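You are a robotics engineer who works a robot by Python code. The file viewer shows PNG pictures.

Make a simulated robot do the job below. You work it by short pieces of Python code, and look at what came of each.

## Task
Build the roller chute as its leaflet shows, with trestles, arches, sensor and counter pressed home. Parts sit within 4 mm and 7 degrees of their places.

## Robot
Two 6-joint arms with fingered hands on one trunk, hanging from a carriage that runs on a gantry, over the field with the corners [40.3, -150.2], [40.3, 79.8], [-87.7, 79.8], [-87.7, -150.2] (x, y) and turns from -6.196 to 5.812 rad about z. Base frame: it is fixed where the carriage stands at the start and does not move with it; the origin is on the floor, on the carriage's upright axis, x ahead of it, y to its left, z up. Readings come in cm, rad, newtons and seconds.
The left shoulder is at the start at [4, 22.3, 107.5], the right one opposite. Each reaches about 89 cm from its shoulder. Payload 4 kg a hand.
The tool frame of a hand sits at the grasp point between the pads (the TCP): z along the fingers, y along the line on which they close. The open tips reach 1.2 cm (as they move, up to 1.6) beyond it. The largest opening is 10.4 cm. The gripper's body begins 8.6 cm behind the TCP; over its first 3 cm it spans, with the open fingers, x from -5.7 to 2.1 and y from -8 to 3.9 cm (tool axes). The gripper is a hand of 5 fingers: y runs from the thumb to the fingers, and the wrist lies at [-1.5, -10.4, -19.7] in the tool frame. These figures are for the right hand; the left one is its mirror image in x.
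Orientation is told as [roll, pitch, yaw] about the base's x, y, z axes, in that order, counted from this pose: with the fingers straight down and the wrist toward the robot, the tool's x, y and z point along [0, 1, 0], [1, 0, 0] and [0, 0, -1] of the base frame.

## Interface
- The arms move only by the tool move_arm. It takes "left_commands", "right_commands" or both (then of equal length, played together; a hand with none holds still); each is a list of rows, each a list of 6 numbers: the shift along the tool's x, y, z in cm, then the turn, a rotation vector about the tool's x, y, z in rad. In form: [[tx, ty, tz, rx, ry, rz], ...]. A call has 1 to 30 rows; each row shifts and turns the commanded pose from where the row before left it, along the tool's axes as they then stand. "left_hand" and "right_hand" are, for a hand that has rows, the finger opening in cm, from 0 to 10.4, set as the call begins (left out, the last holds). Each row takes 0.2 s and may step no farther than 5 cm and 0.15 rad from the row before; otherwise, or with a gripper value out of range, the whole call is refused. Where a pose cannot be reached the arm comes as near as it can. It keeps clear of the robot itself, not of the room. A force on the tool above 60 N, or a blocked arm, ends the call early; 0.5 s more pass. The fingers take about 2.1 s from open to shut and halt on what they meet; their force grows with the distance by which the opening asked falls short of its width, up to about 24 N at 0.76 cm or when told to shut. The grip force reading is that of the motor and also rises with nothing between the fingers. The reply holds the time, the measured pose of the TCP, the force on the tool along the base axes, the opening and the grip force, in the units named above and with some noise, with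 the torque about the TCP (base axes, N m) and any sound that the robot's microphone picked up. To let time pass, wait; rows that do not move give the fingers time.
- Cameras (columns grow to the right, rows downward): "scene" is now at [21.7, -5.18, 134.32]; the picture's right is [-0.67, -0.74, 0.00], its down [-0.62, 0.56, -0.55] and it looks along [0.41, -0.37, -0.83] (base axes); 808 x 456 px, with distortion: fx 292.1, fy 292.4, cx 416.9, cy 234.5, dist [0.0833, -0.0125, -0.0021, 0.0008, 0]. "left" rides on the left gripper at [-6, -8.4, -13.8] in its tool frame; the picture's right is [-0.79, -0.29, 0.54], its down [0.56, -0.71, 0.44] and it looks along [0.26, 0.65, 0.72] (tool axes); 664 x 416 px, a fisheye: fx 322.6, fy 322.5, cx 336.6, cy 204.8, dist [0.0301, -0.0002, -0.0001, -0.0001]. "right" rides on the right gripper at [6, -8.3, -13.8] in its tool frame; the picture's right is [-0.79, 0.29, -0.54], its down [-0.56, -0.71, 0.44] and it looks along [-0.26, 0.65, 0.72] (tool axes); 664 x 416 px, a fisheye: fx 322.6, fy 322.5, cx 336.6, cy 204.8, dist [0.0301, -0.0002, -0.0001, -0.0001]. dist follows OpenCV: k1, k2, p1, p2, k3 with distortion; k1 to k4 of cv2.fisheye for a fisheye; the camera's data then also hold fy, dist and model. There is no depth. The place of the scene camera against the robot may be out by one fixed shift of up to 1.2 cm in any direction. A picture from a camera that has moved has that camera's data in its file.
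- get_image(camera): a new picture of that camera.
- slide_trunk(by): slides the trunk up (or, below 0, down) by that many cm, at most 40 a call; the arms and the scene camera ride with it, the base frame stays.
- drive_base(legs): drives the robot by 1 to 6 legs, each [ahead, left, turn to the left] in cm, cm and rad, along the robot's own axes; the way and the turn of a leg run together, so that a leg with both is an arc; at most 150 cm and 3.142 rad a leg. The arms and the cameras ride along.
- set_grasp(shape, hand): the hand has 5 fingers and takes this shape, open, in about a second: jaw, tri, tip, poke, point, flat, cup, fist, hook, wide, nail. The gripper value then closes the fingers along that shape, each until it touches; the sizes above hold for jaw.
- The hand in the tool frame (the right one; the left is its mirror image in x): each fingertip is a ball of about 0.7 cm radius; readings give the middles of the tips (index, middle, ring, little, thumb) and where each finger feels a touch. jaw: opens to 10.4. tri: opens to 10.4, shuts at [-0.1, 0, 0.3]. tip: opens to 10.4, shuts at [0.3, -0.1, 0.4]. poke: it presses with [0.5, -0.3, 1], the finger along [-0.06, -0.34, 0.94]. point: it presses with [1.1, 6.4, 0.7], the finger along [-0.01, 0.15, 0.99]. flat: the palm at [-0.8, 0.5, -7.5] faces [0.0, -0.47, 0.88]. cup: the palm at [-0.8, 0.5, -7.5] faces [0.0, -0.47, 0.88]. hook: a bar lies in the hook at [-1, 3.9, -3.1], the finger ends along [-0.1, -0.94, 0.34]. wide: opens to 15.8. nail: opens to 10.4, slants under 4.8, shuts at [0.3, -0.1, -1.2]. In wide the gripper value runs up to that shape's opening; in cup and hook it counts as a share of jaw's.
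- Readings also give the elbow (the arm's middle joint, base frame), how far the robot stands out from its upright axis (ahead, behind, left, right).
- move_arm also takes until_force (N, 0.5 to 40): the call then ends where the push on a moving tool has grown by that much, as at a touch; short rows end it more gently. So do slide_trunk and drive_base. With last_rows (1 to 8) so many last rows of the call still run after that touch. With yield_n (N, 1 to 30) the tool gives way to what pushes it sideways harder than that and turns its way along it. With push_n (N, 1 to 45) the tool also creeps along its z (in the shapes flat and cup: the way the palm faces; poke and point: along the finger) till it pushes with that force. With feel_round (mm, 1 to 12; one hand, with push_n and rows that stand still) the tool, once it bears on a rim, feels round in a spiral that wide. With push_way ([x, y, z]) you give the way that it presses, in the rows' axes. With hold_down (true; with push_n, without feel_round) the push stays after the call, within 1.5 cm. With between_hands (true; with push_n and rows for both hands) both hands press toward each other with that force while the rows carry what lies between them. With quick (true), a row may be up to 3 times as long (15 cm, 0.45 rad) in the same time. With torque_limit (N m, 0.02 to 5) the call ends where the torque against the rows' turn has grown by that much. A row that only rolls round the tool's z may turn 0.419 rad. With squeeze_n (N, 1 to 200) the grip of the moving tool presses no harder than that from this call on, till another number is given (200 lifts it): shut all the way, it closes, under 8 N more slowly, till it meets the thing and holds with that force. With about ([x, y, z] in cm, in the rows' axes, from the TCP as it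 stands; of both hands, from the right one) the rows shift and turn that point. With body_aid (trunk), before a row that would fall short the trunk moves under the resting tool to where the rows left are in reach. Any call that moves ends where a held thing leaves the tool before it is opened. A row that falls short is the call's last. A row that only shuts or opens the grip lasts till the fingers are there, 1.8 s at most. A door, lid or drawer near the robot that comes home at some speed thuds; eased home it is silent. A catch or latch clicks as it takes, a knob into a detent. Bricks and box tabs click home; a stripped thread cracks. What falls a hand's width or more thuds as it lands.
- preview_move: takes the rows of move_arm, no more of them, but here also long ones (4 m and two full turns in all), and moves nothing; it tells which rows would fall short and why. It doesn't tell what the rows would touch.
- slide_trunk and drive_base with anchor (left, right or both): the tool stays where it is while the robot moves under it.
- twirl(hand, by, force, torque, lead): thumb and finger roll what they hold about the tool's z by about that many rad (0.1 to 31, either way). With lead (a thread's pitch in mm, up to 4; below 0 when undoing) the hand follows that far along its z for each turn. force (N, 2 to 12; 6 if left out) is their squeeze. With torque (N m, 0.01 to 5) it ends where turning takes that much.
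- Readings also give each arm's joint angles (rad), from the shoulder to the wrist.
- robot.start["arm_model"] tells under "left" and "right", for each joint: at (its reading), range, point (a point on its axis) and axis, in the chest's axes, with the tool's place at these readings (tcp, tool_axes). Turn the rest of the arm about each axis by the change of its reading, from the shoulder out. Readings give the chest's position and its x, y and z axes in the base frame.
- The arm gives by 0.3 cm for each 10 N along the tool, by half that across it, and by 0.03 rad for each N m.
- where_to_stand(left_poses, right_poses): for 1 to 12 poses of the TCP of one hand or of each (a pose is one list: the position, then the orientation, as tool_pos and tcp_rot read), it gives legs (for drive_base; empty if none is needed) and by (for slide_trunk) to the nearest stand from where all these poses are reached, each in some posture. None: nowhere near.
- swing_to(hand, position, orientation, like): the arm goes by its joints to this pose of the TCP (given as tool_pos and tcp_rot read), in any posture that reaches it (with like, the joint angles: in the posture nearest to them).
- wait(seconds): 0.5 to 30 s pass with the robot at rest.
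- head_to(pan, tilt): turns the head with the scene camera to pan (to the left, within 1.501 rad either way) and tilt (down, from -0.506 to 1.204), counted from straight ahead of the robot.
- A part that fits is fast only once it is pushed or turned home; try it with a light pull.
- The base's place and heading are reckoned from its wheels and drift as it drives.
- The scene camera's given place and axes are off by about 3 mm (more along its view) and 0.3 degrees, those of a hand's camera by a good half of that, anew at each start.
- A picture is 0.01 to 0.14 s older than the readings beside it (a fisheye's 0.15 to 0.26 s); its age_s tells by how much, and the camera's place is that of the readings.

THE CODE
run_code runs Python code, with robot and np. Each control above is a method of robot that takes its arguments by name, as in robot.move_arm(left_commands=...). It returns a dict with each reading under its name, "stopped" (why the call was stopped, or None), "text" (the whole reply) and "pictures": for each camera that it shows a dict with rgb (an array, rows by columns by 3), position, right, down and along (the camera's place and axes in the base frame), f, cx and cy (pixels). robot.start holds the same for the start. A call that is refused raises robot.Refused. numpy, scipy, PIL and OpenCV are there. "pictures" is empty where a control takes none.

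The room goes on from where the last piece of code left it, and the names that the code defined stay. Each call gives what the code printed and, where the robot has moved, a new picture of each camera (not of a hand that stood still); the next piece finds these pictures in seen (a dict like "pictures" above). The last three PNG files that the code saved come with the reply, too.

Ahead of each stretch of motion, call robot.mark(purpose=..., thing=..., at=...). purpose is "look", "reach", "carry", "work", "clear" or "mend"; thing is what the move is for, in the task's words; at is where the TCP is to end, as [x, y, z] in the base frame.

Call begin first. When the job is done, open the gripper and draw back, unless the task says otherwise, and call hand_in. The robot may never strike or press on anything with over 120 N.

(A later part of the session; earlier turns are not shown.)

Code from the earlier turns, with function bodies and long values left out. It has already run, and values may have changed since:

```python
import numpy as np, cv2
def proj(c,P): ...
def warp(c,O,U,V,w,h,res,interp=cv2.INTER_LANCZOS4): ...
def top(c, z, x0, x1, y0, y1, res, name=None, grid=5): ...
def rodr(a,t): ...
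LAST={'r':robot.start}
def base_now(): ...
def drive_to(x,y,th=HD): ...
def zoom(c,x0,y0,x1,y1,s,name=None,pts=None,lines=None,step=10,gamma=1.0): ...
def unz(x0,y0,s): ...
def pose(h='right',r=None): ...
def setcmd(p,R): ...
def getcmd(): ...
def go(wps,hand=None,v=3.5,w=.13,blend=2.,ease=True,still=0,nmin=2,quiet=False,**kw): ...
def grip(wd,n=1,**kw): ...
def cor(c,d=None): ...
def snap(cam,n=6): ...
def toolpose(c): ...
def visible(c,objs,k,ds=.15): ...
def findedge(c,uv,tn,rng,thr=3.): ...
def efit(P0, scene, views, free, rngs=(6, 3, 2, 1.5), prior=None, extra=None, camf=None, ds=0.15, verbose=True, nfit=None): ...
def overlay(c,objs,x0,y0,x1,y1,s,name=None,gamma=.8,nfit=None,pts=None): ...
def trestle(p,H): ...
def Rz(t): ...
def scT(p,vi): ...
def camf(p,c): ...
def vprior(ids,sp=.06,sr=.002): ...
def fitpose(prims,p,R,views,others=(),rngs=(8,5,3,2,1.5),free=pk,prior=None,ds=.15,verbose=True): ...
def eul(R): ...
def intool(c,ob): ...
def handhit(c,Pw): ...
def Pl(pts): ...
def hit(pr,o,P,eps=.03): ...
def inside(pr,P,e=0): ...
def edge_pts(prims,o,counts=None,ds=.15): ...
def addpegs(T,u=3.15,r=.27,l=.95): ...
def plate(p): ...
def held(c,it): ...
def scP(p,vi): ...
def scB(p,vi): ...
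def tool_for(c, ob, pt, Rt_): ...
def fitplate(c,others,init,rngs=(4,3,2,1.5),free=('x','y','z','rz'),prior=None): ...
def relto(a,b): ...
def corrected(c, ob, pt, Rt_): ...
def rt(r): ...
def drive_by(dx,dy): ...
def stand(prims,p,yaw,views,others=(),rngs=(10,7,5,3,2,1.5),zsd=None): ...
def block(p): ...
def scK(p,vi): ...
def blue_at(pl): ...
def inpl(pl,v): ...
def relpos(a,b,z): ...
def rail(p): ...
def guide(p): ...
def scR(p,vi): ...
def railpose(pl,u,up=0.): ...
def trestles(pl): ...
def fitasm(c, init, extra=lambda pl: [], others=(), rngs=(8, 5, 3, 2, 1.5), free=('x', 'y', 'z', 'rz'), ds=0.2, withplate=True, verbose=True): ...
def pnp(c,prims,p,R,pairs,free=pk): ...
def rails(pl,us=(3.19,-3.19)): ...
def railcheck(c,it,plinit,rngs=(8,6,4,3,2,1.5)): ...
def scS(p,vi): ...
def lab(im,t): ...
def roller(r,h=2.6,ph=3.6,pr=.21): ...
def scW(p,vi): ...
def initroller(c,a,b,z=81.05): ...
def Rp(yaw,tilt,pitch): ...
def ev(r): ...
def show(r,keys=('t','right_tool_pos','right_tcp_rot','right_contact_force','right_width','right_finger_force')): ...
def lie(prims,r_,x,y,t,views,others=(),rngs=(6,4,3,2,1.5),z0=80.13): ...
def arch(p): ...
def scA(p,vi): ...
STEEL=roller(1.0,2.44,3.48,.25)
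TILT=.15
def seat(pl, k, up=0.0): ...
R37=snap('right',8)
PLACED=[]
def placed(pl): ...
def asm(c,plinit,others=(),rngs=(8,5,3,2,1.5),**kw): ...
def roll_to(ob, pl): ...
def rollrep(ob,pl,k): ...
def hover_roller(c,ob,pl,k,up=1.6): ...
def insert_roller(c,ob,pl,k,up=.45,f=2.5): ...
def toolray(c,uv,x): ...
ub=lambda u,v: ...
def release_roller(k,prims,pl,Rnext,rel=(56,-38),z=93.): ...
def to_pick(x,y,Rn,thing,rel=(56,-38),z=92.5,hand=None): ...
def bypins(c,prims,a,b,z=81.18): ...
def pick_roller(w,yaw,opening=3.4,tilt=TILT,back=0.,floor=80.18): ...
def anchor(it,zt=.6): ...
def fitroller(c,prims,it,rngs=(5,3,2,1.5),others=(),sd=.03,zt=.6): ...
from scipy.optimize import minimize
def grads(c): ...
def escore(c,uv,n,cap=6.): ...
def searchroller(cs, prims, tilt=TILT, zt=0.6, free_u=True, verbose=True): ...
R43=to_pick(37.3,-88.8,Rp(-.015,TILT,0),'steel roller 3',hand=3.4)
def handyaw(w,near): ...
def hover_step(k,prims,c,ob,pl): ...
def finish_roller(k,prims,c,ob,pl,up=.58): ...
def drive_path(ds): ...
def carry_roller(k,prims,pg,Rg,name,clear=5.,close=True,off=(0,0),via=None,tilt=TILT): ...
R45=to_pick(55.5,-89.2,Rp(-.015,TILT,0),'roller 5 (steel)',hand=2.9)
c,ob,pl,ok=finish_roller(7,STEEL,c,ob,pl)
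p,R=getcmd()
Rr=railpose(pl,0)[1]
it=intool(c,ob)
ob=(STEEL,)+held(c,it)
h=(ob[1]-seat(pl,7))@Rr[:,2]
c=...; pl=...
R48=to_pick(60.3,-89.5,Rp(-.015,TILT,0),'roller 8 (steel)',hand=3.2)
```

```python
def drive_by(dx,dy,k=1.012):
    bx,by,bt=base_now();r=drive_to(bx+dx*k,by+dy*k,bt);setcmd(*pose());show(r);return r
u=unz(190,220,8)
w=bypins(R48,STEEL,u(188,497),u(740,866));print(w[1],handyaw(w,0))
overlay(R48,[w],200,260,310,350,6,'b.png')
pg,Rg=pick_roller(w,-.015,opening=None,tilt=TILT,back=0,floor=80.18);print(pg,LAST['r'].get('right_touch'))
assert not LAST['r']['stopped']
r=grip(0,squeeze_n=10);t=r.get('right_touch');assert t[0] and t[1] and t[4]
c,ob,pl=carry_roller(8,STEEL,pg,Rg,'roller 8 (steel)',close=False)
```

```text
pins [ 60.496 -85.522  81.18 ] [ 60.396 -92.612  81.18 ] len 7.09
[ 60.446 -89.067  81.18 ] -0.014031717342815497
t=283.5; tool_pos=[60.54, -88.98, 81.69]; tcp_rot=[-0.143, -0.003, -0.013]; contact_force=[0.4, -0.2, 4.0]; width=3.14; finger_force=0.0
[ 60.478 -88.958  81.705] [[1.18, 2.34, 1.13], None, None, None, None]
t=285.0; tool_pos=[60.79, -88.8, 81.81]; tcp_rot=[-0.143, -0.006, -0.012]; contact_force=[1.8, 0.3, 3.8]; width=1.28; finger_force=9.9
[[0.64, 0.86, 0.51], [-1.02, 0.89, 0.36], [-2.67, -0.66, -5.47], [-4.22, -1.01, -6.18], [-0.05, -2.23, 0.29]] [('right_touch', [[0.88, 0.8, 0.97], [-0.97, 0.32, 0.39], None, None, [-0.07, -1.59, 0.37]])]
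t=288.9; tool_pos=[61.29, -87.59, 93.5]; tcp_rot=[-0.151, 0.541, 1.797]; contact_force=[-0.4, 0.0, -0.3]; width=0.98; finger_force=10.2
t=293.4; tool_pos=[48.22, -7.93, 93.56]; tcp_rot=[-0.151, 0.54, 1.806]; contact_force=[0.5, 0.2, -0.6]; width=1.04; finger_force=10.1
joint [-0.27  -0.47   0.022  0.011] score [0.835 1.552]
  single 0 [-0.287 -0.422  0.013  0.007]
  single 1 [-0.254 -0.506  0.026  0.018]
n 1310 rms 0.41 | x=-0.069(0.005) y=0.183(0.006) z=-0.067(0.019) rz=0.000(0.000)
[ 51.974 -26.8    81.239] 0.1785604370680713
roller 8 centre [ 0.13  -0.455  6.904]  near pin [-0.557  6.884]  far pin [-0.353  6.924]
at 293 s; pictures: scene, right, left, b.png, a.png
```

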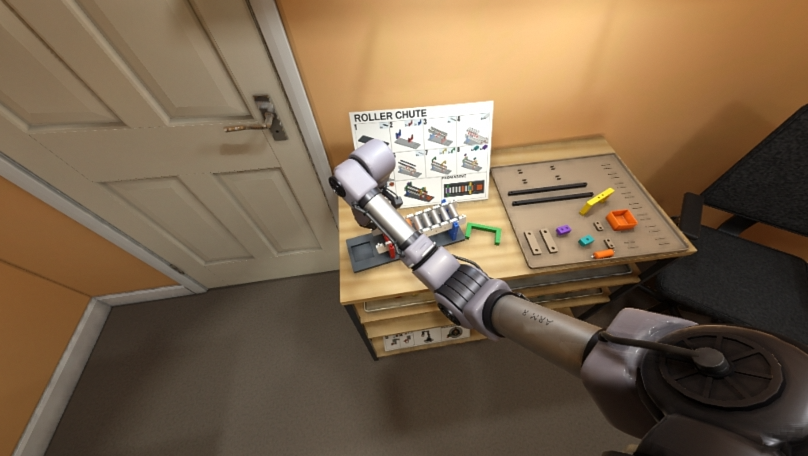

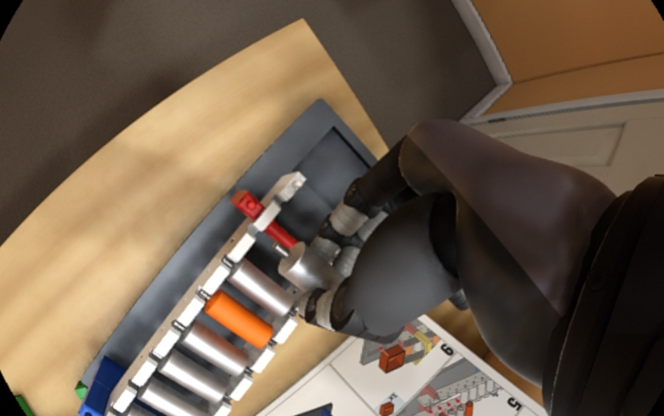

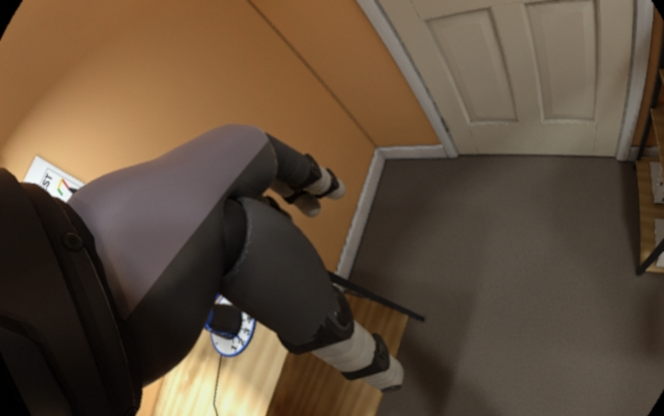

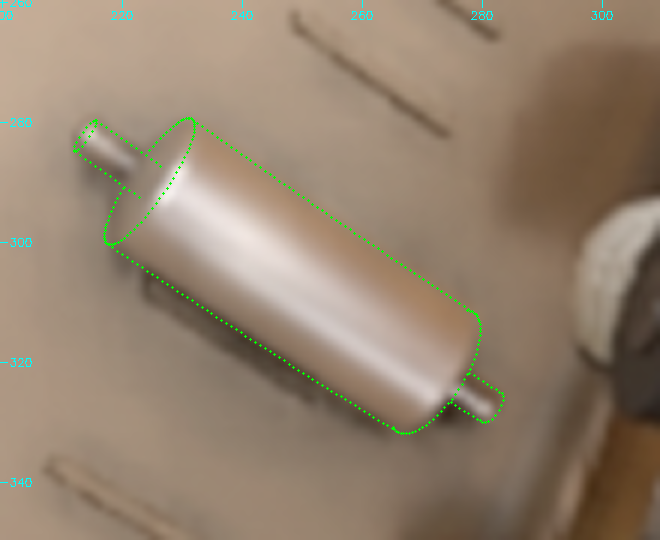

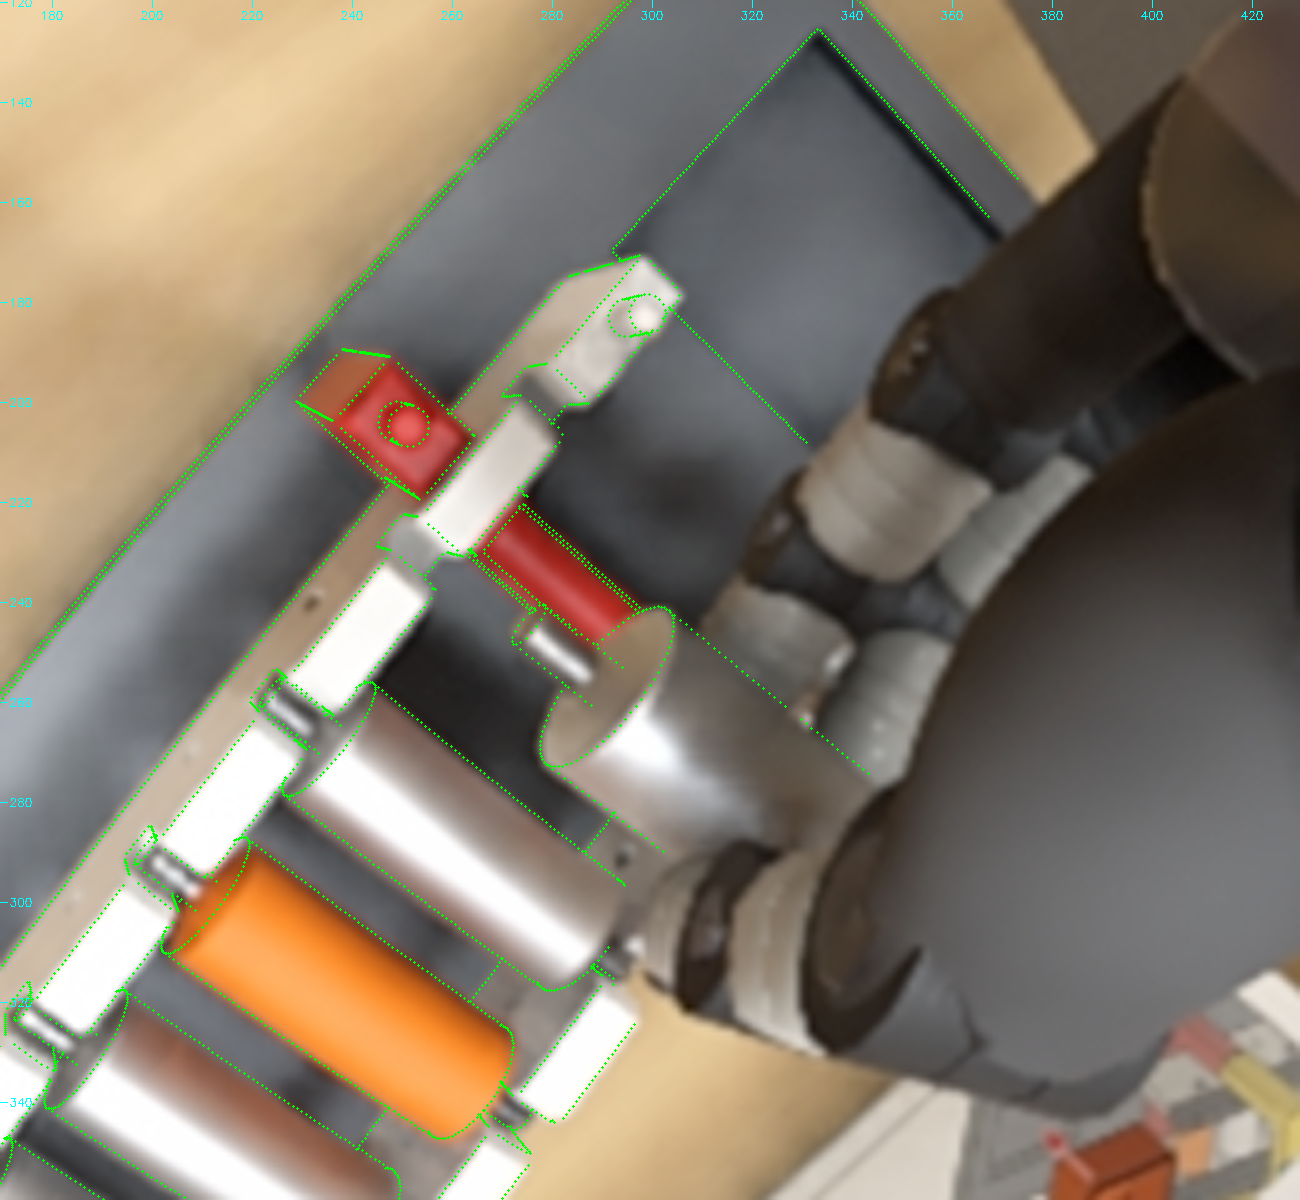

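```python
P8=c;pl8=pl
def searchroller(cs,prims,tilt=TILT,zt=.6,free_u=True,verbose=True):
    c=cs[-1];cc=cor(c);pt_,Rt_=toolpose(c);A0=rodr([0,1,0],tilt)
    t=np.array(c['tips']);b0=((t[0][1]+t[1][1])/2+t[4][1])/2+.15
    def pose_(a,b,v,u=0.): return np.array([a,b,zt]),A0@rodr([0,0,1],v)@rodr([0,1,0],u)
    p0,R0_=pose_(0,b0,0);ob=(prims,pt_+Rt_@p0,Rt_@R0_);ok,Pw,T,cn=visible(cc,[ob],0,.07)
    Pl_=(Pw[ok]-ob[1])@ob[2];uv=proj(cc,Pw[ok]);tn=proj(cc,Pw[ok]+.01*T[ok])-uv;tn/=np.linalg.norm(tn,axis=1)[:,None];n=np.c_[-tn[:,1],tn[:,0]].astype(np.float32)
    keep=Pl_[:,0]>-.4;Pl_=Pl_[keep];n=n[keep]
    def sc(X):
        X=np.atleast_2d(X);P=np.array([Pl_@pose_(*x)[1].T+pose_(*x)[0] for x in X])
        uv=proj(cc,P.reshape(-1,3)@Rt_.T+pt_).reshape(len(X),-1,2)
        return np.array([escore(k,uv,n) for k in cs])
    G=np.array([(a,b0+b,v,0) for a in np.arange(-.6,.61,.05) for b in np.arange(-.36,.37,.04) for v in np.arange(-.16,.161,.02)])
    S=np.concatenate([sc(G[i:i+2000]).mean(0) for i in range(0,len(G),2000)]);x0=G[S.argmax()]
    f=lambda x,w:-(w@sc(x))[0]+.5*(x[3]/.03)**2*.01
    w=np.ones(len(cs))/len(cs);sim=lambda x:np.r_[[x],x+np.diag([.03,.03,.012,.012])]
    x=minimize(f,x0,args=(w,),method='Nelder-Mead',options=dict(initial_simplex=sim(x0),xatol=1e-3,fatol=1e-5)).x
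    if verbose:
        print('joint',x,'score',sc(x)[:,0])
        for i in range(len(cs)): print('  single',i,minimize(f,x,args=(np.eye(len(cs))[i],),method='Nelder-Mead',options=dict(initial_simplex=sim(x),xatol=1e-3,fatol=1e-5)).x)
    p_,R_=pose_(*x);return (prims,pt_+Rt_@p_,Rt_@R_)
c,ob,pl=hover_step(8,STEEL,c,ob,pl)
```

```text
t=294.5; tool_pos=[48.04, -8.07, 88.27]; tcp_rot=[-0.148, 0.543, 1.777]; contact_force=[-0.3, -0.1, -0.2]; width=0.96; finger_force=10.1
joint [-0.229 -0.514  0.039  0.014] score [1.477 1.698]
  single 0 [-0.263 -0.514  0.032  0.012]
  single 1 [-0.212 -0.502  0.049  0.004]
n 1009 rms 0.40 | x=0.064(0.005) y=0.046(0.007) z=-0.531(0.017) rz=-0.002(0.000)
[ 52.017 -26.758  80.708] 0.17641213018982183
roller 8 centre [-0.114 -0.045  2.049]  near pin [0.    2.031]  far pin [-0.089  2.067]
at 295 s; pictures: scene, right, a.png
```

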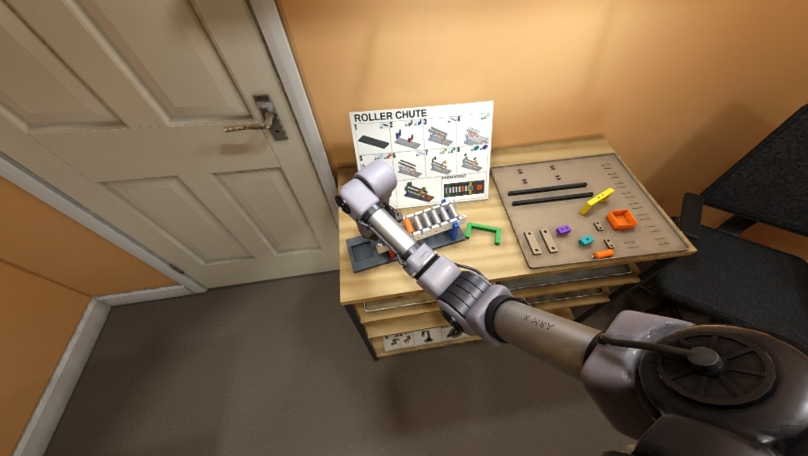

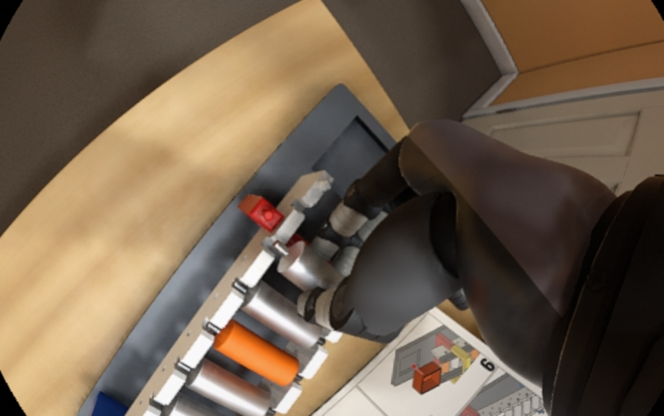

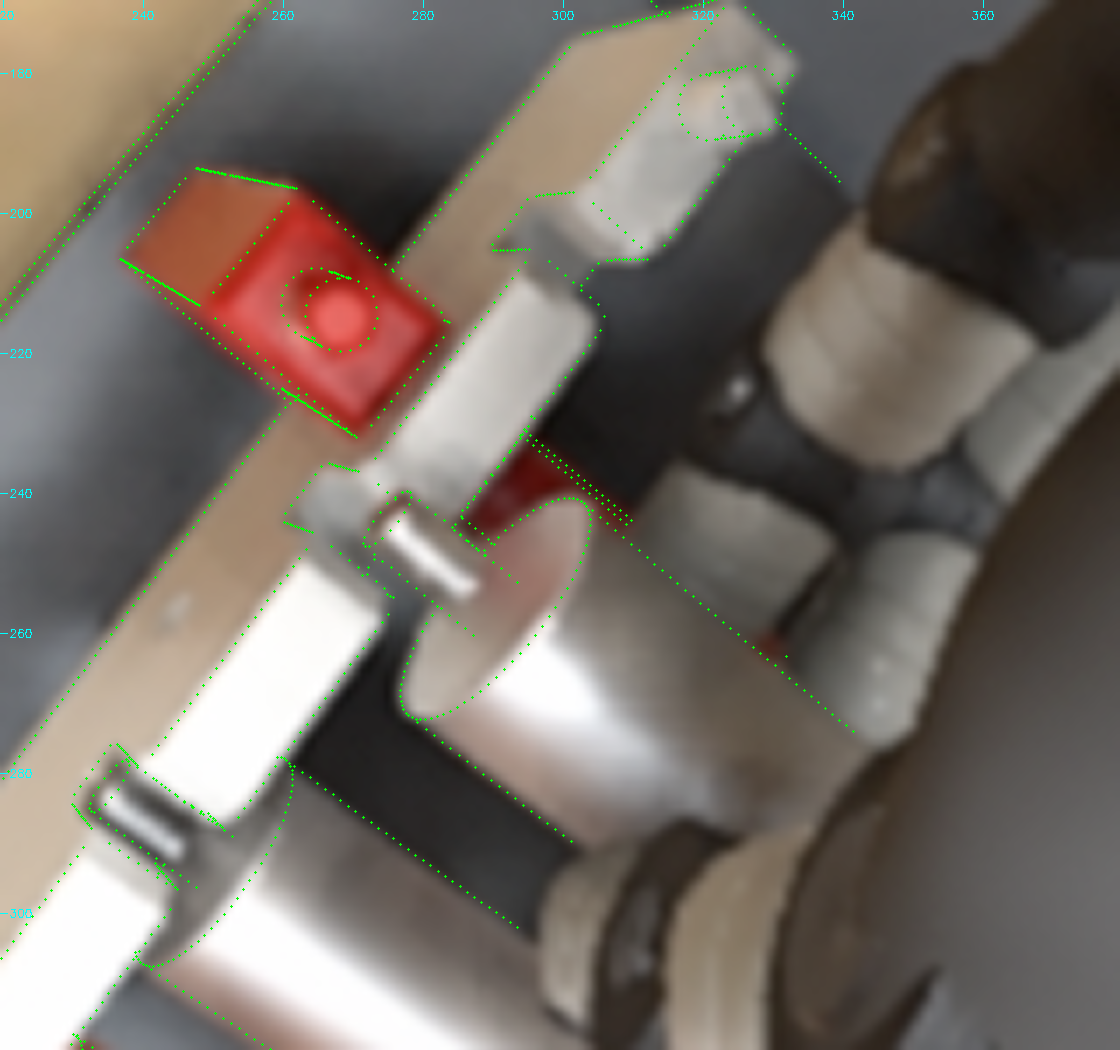

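```python
c,ob,pl,ok=finish_roller(8,STEEL,c,ob,pl,up=.68);print(ok,pl[1],LAST['r'].get('right_touch'))
```

```text
t=296.1; tool_pos=[48.25, -7.9, 87.13]; tcp_rot=[-0.144, 0.537, 1.79]; contact_force=[-0.6, -0.6, 1.7]; width=0.95; finger_force=9.6
   >> ["stopped in row 4 (right hand): the force on the tool changed by as much as was asked; the commanded pose now lies on the row's line, as far along as the tool got"]
roller 8 centre [0.12  0.11  0.595]  near pin [0.124 0.589]  far pin [0.097 0.6  ]
True [ 51.964 -26.83   81.343] [[0.6, 0.35, 0.55], [-1.08, 0.28, 0.35], None, None, [0.04, -1.8, 0.47]]
at 296 s; pictures: scene, right, b.png
```

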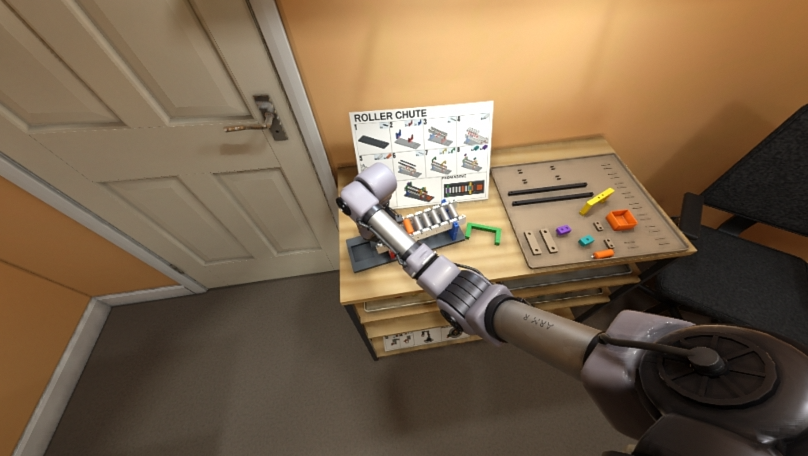

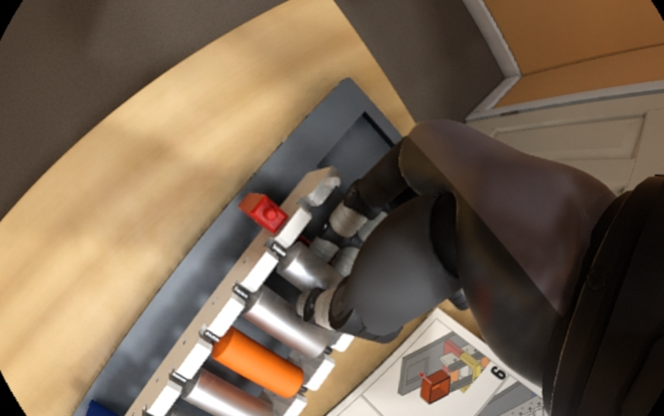

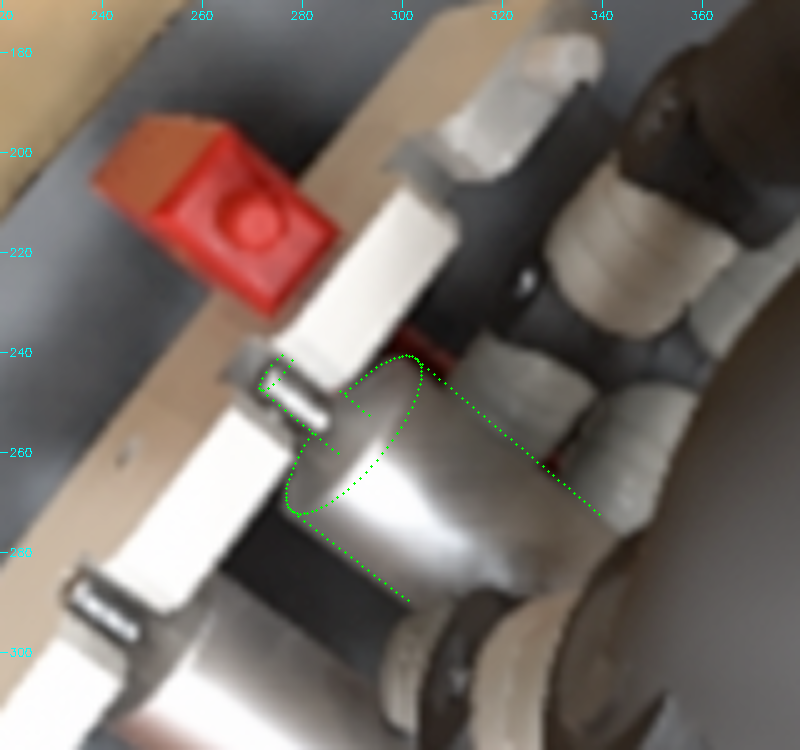

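```python
def release_roller(k,prims,pl,op=2.65):
    p,R=getcmd();robot.mark(purpose='clear',thing='roller %d'%k,at=(p-3*R[:,2]).tolist())
    r=grip(op)
    r=go([(p-2.0*R[:,2],R),(p-2.6*R[:,2]+[0,0,2.4],R)],v=2,blend=1)
    c=snap('right',6);PLACED.append((k,prims))
    pl=fitasm(c,pl,extra=lambda q:rails(q),others=placed(pl),rngs=(6,4,3,2,1.5))
    o=fitpose(prims,seat(pl,k),pl[2],[c],rails(pl)+trestles(pl)+placed(pl)[:-1],rngs=(3,2,1.5),free=('x','y','rz'),ds=.06);rollrep(o,pl,k)
    uv=proj(cor(c),seat(pl,k))[0].astype(int);overlay(c,[o]+rails(pl),max(uv[0]-100,0),max(uv[1]-90,0),uv[0]+100,min(uv[1]+90,416),4,'a.png',nfit=1)
    return c,pl
c,pl=release_roller(8,STEEL,pl,2.9);PLW=pl;print(pl[1])
# earlier pictures of the near orange roller
for nm in ['R37','R38','R39','R40','R41','R42','R43']:
    k=globals()[nm];print(nm,toolpose(k)[0],proj(cor(k),[35.3,-69.1,81.2]))
```

```text
t=297.8; tool_pos=[48.19, -7.95, 87.19]; tcp_rot=[-0.139, 0.543, 1.79]; contact_force=[0.1, 0.3, 3.7]; width=3.41; finger_force=0.2
[[0.72, 2.2, 0.36], [-1.0, 2.11, 0.36], [-2.61, -0.69, -5.58], [-4.15, -0.84, -6.25], [0.04, -3.03, 0.26]] [('right_touch', [None, None, None, None, [0.46, -3.32, 1.24]])]
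t=299.7; tool_pos=[47.6, -6.77, 91.85]; tcp_rot=[-0.139, 0.537, 1.79]; contact_force=[0.0, 0.5, 0.7]; width=2.87; finger_force=0.1
n 1168 rms 0.39 | x=-0.091(0.005) y=-0.010(0.006) z=-0.157(0.019) rz=0.001(0.000)
n 288 rms 0.32 | x=0.112(0.010) y=0.059(0.006) rz=-0.003(0.004)
roller 8 centre [0.121 0.038 0.004]  near pin [0.048 0.005]  far pin [0.029 0.003]
[ 51.882 -26.838  81.185]
R37 [ 50.147 -63.198  94.593] [[111.488 151.548]]
R38 [ 51.741 -27.891  94.555] [[-76.58  371.162]]
R39 [ 51.672 -27.693  90.523] [[-119.603  353.939]]
R40 [ 51.723 -27.867  89.027] [[-127.961  358.937]]
R41 [ 65.39  -81.354  93.389] [[44.228 16.298]]
R42 [ 64.941 -80.839  81.873] [[ 85.158 -88.584]]
R43 [ 37.77  -88.428  93.601] [[ 22.942 173.453]]
at 300 s; pictures: scene, right, a.png
```

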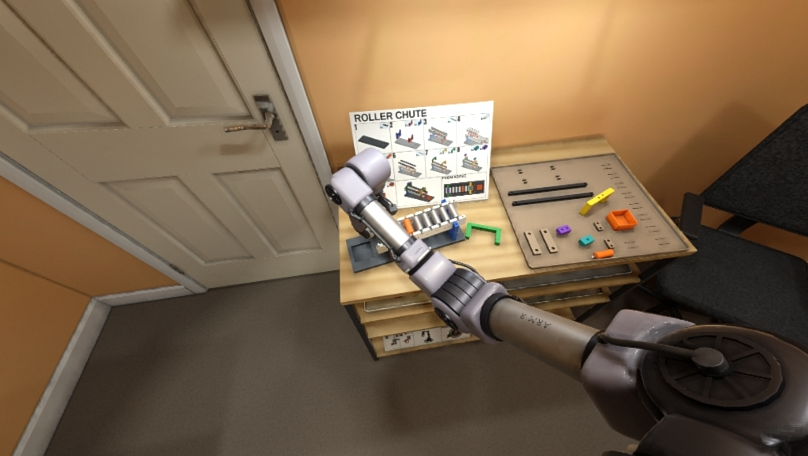

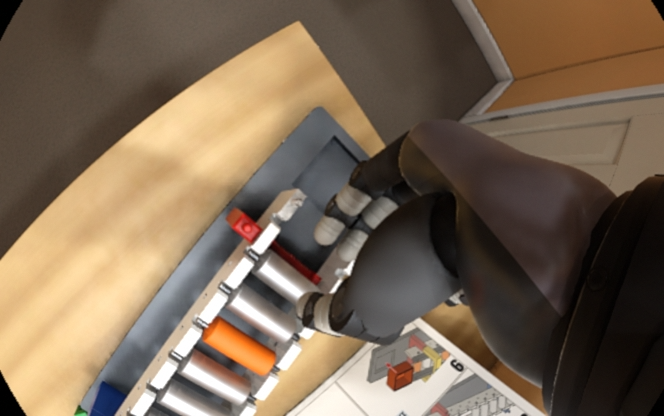

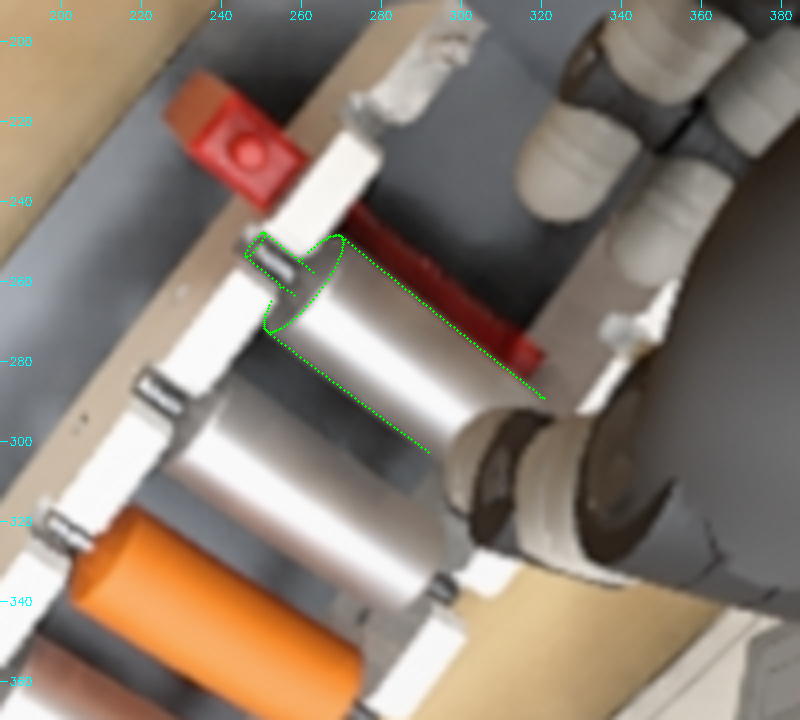

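```python
top(cor(R37),81.0,28,52,-86,-54,36,'a.png',grid=2);top(cor(R43),81.0,28,52,-86,-54,36,'b.png',grid=2)
zoom(R37,40,80,220,240,6,'s.png')
```

```text
at 300 s; pictures: a.png, b.png, s.png
```

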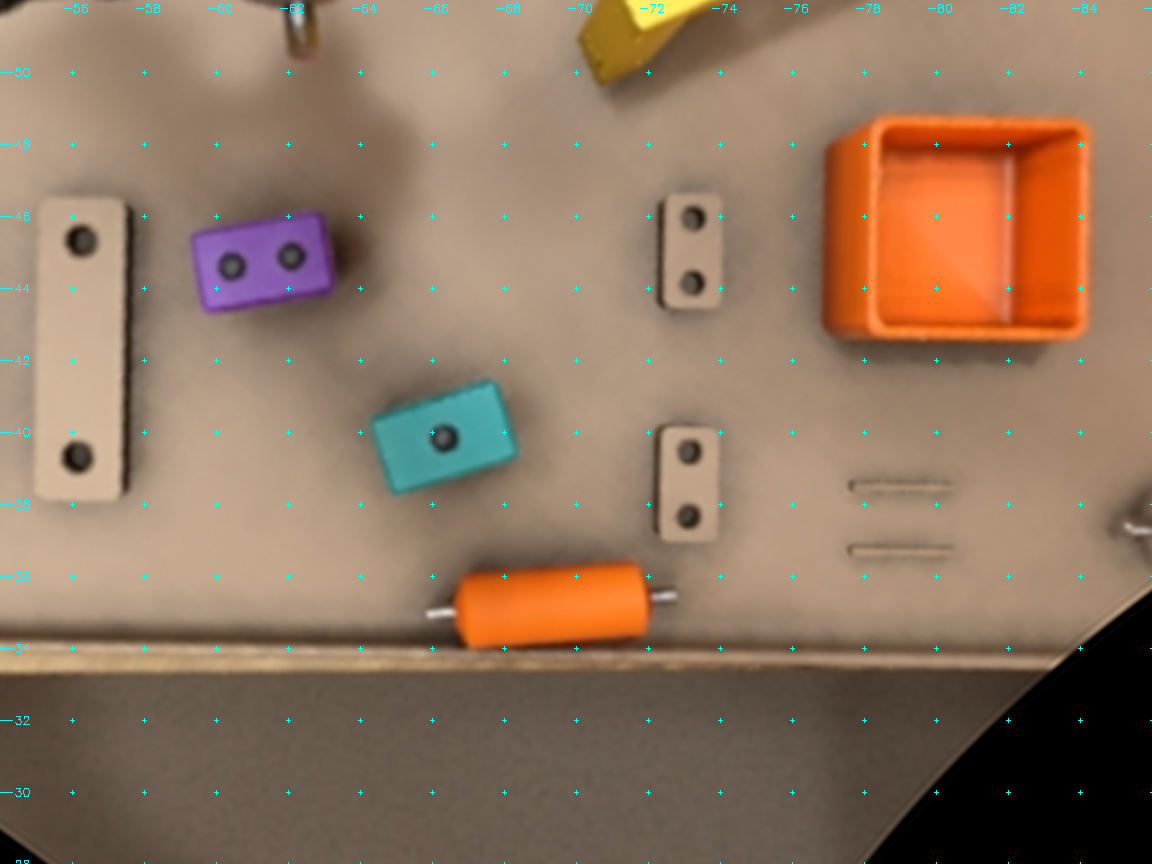

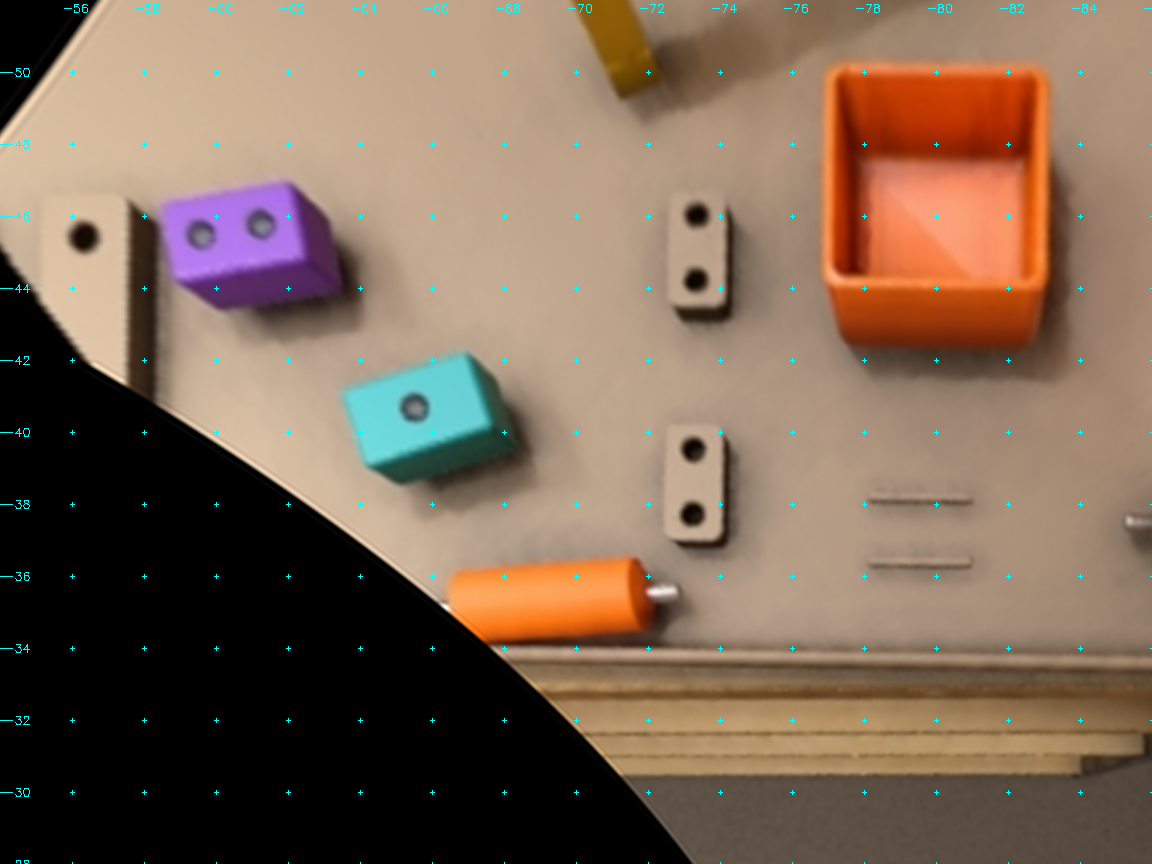

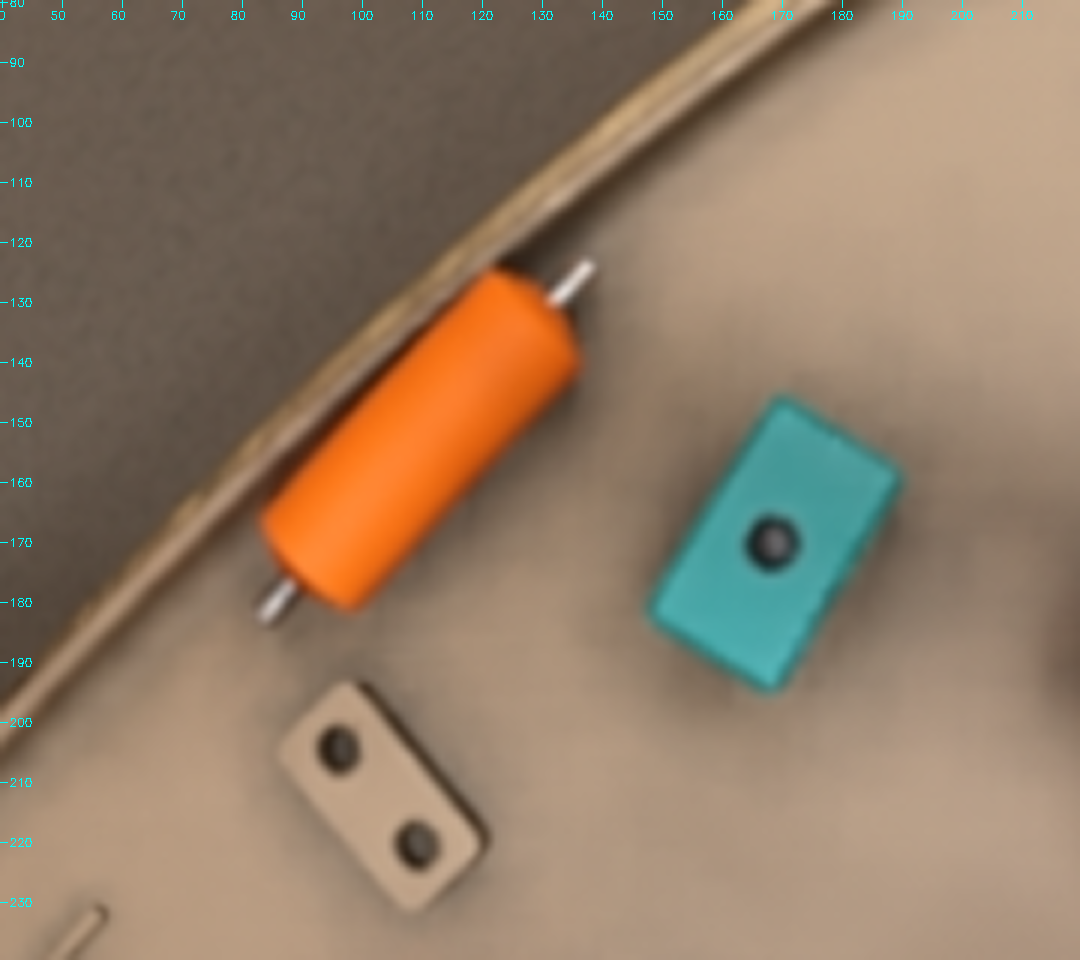

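```python
zoom(R45,290,130,430,340,6,'a.png');print(R45['tips'])
pt,Rt_=toolpose(R45);print(proj(cor(R45),np.array(R45['tips'])@Rt_.T+pt))
# rim height from two views
A=cor(R37);Bv=cor(R43)
for z in (80.6,80.8,81.0,81.2):
    out=[]
    for k in (A,Bv):
        im=warp(k,[35.5,-74,z],[0,-1,0],[-1,0,0],3,3.5,50).astype(float).mean((1,2));out.append(np.round(im[::5]).astype(int))
    print(z);print(out[0]);print(out[1])
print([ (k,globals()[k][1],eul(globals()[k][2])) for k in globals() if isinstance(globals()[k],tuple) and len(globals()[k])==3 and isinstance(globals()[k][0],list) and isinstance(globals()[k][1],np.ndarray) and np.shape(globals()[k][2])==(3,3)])
```

```text
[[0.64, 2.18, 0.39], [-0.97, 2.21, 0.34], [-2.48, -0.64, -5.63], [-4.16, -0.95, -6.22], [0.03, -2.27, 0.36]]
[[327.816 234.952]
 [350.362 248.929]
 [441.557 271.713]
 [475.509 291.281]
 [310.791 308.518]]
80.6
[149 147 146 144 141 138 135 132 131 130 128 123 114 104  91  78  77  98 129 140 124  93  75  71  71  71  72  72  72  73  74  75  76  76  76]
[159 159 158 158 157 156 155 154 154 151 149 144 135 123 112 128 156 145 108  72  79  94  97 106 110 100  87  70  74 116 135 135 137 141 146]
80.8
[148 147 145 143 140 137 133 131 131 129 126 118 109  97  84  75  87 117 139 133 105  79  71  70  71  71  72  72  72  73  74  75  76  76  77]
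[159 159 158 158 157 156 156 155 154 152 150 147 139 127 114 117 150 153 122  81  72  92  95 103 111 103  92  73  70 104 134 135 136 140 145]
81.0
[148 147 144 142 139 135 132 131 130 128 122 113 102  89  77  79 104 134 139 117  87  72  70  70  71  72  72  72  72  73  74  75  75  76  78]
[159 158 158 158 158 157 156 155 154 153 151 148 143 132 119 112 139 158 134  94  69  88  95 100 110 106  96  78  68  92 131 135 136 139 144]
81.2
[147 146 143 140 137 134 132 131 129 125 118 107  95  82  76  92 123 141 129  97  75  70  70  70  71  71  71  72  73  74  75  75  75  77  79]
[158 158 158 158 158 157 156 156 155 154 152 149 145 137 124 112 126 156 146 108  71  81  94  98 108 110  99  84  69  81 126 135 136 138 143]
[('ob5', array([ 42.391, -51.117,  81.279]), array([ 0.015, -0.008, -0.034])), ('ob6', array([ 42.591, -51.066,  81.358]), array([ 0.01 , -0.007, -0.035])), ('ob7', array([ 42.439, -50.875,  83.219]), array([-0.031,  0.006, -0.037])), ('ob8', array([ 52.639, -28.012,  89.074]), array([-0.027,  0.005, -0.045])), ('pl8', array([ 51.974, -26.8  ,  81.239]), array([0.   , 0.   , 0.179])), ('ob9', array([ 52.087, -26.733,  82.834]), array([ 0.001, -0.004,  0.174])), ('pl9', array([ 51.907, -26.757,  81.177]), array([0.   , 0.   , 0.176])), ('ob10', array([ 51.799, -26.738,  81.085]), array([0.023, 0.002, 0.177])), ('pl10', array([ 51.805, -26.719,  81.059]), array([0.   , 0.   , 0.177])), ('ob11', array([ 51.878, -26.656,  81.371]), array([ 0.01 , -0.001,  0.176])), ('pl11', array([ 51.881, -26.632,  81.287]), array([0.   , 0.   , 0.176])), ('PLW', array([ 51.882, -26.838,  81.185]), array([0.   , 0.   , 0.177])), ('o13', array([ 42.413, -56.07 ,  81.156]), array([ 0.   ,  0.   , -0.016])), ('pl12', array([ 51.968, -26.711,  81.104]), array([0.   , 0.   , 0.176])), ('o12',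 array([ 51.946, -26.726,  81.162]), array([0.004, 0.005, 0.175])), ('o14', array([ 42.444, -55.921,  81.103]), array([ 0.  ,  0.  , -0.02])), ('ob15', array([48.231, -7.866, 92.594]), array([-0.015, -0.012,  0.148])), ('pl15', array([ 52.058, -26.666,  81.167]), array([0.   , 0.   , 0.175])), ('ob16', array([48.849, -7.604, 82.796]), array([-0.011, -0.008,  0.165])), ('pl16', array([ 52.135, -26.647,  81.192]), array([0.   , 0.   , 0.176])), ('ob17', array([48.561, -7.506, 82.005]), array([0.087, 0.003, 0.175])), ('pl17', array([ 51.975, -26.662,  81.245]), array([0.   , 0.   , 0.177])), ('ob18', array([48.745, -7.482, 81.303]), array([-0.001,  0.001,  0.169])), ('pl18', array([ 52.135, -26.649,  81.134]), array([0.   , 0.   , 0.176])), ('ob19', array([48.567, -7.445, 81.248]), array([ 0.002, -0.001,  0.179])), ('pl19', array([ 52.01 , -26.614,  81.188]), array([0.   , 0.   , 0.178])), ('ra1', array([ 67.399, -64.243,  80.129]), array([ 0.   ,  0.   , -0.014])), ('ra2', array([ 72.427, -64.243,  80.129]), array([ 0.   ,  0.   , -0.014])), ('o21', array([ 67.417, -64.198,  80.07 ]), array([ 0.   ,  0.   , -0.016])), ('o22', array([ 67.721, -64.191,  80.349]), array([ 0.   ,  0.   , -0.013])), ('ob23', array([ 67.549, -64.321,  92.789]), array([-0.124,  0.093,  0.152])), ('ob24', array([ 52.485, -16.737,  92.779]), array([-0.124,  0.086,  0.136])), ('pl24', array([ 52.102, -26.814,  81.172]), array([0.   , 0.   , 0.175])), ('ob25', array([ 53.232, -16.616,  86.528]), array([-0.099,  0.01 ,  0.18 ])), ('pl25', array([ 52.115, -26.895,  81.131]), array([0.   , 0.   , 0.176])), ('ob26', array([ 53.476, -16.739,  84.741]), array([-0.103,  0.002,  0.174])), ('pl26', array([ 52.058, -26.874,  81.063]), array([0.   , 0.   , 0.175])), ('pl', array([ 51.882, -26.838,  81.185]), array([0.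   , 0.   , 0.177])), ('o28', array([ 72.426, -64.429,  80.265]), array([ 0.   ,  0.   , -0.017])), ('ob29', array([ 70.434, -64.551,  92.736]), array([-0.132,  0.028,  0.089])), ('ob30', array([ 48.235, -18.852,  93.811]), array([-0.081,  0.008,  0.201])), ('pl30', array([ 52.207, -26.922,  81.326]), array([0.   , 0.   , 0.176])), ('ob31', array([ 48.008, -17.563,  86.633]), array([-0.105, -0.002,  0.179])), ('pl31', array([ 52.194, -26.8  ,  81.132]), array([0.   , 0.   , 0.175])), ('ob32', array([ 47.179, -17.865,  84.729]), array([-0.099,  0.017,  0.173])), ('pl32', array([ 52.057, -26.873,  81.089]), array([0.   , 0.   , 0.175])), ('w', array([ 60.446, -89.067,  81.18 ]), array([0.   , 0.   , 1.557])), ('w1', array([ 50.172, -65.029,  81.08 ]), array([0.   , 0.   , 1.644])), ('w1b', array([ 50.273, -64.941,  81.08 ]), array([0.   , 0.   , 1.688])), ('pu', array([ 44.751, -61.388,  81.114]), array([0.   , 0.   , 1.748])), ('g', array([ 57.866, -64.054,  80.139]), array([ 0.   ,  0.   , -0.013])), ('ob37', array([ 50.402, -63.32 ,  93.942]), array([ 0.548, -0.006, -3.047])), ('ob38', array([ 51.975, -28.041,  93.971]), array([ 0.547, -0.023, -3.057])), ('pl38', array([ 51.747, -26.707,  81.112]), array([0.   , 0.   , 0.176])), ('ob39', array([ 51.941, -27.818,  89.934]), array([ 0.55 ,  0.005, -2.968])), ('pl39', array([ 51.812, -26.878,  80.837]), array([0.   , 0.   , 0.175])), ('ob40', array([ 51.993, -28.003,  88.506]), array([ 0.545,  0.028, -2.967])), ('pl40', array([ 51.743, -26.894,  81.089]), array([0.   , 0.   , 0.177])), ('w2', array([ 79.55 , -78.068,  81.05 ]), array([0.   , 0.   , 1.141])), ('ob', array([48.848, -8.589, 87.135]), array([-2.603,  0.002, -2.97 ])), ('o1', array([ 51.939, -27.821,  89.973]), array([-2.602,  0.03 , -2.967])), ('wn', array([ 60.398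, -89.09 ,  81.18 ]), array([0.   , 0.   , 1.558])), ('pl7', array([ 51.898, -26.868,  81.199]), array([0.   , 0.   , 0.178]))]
at 300 s; pictures: a.png
```

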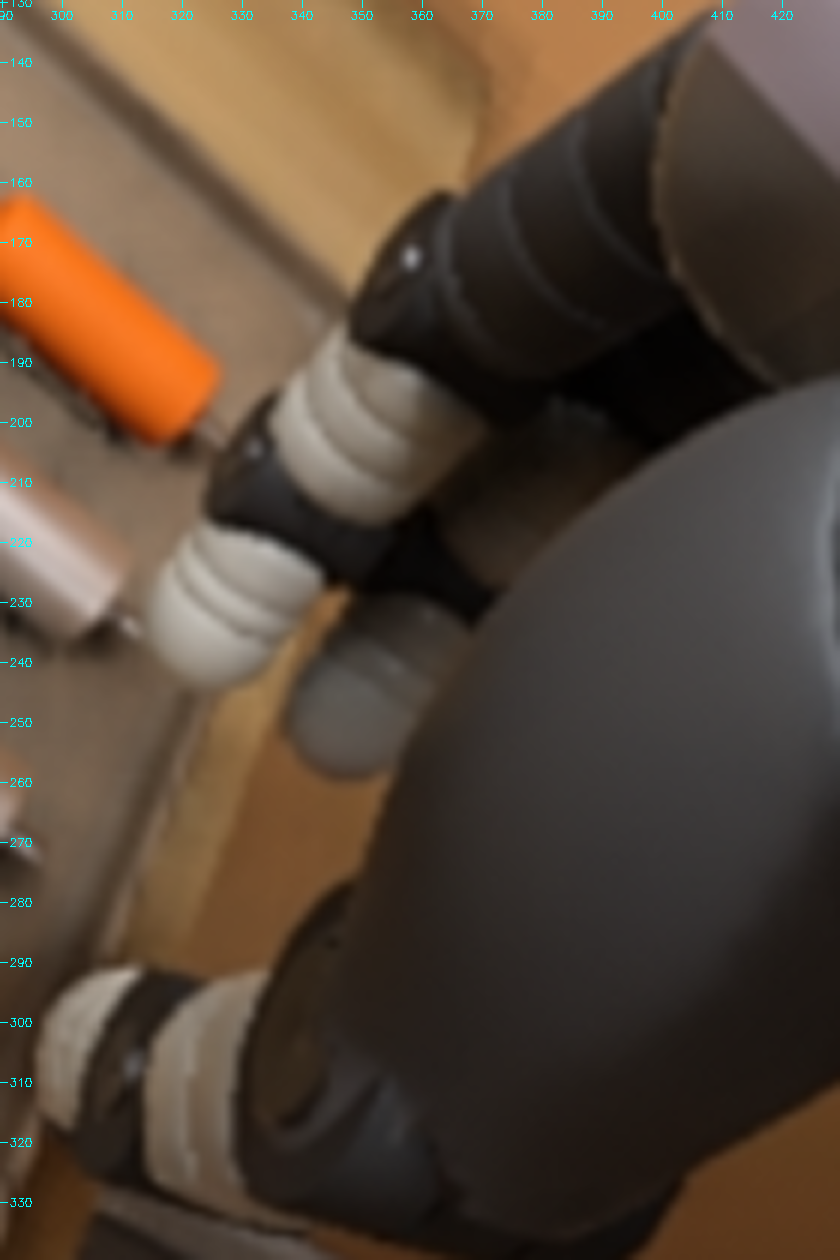

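```python
for uv,x in (((326,233),.64),((339,212),.75),((366,181),.9),((420,150),1.05)): print(toolray(R45,uv,x))
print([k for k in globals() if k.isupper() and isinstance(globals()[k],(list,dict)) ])
BL=block(dict(a=1.7,b=1.03,h=1.55))
te=stand(BL,[40.1,-66.15,81.1],1.877,[R37,R43],rngs=(4,3,2,1.5));print(te[1],eul(te[2]))
o1=lie(roller(1.03,2.44,3.48,.25),1.0,35.3,-69.2,1.646,[R37,R43],z0=80.18,rngs=(4,3,2));print(o1[1],eul(o1[2]))
IDX=[(np.array([.64,2.18,.39]),.72),(toolray(R45,(339,212),.75),.8),(toolray(R45,(366,181),.9),.98)]
def boxd(ob,P,lo,hi):
    q=(P-ob[1])@ob[2];return np.linalg.norm(q-np.clip(q,lo,hi),axis=-1)
def idxclear(p,R,dy=0):
    d=9
    for (a,ra),(b,rb) in zip(IDX[:-1],IDX[1:]):
        s=np.linspace(0,1,12)[:,None];P=(a*(1-s)+b*s+[0,dy,0])@R.T+p
        d=min(d,(boxd(te,P,[-1.7,-1.03,0],[1.7,1.03,1.55])-(ra*(1-s)+rb*s)[:,0]).min())
    return d
for yaw in (.075,-.02,-.1):
  for tilt in (.15,.08):
    for sh in (0,.4,.7):
        R=Rp(yaw,tilt,.25);p=o1[1]-R@[sh,.15,.75]
        print(yaw,tilt,sh,p,'clear %.2f'%idxclear(p,R,-.15))
```

```text
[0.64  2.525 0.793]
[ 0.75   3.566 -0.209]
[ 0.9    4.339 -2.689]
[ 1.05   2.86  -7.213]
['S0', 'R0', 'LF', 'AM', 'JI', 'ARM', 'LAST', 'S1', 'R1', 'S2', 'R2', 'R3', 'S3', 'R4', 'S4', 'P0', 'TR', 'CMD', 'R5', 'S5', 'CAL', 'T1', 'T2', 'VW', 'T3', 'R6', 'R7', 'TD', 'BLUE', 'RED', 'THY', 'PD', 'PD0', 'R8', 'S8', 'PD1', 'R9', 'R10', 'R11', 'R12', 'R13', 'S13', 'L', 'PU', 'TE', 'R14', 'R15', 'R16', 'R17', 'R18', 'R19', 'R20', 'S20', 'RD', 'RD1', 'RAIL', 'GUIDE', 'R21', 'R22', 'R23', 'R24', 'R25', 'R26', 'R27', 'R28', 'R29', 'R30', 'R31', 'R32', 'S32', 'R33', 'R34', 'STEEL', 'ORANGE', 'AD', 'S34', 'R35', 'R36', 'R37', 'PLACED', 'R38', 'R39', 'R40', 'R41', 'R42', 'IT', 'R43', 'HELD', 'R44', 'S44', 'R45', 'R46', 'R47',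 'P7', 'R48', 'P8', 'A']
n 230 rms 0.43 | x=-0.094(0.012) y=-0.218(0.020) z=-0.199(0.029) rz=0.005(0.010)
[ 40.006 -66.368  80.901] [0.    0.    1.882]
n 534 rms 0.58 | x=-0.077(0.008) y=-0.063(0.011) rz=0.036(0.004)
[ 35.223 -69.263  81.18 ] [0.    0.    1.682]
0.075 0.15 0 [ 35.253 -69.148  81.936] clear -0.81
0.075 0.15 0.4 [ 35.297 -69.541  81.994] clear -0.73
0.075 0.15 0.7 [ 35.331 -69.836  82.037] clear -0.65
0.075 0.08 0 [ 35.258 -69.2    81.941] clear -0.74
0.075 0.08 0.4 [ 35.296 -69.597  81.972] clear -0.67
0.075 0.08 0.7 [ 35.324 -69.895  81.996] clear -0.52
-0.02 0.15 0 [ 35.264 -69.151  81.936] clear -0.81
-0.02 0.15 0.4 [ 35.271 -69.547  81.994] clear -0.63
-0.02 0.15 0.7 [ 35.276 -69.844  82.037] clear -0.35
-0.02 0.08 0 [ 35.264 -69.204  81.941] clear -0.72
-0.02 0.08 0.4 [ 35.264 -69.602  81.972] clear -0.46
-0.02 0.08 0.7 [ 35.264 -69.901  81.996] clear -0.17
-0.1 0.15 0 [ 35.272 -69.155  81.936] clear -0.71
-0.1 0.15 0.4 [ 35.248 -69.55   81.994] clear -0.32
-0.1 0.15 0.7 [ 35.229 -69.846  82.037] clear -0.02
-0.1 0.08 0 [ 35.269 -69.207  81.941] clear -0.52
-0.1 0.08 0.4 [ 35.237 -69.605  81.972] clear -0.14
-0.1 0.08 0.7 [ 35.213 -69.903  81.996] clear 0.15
at 300 s; pictures: none, as the robot has not moved
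```

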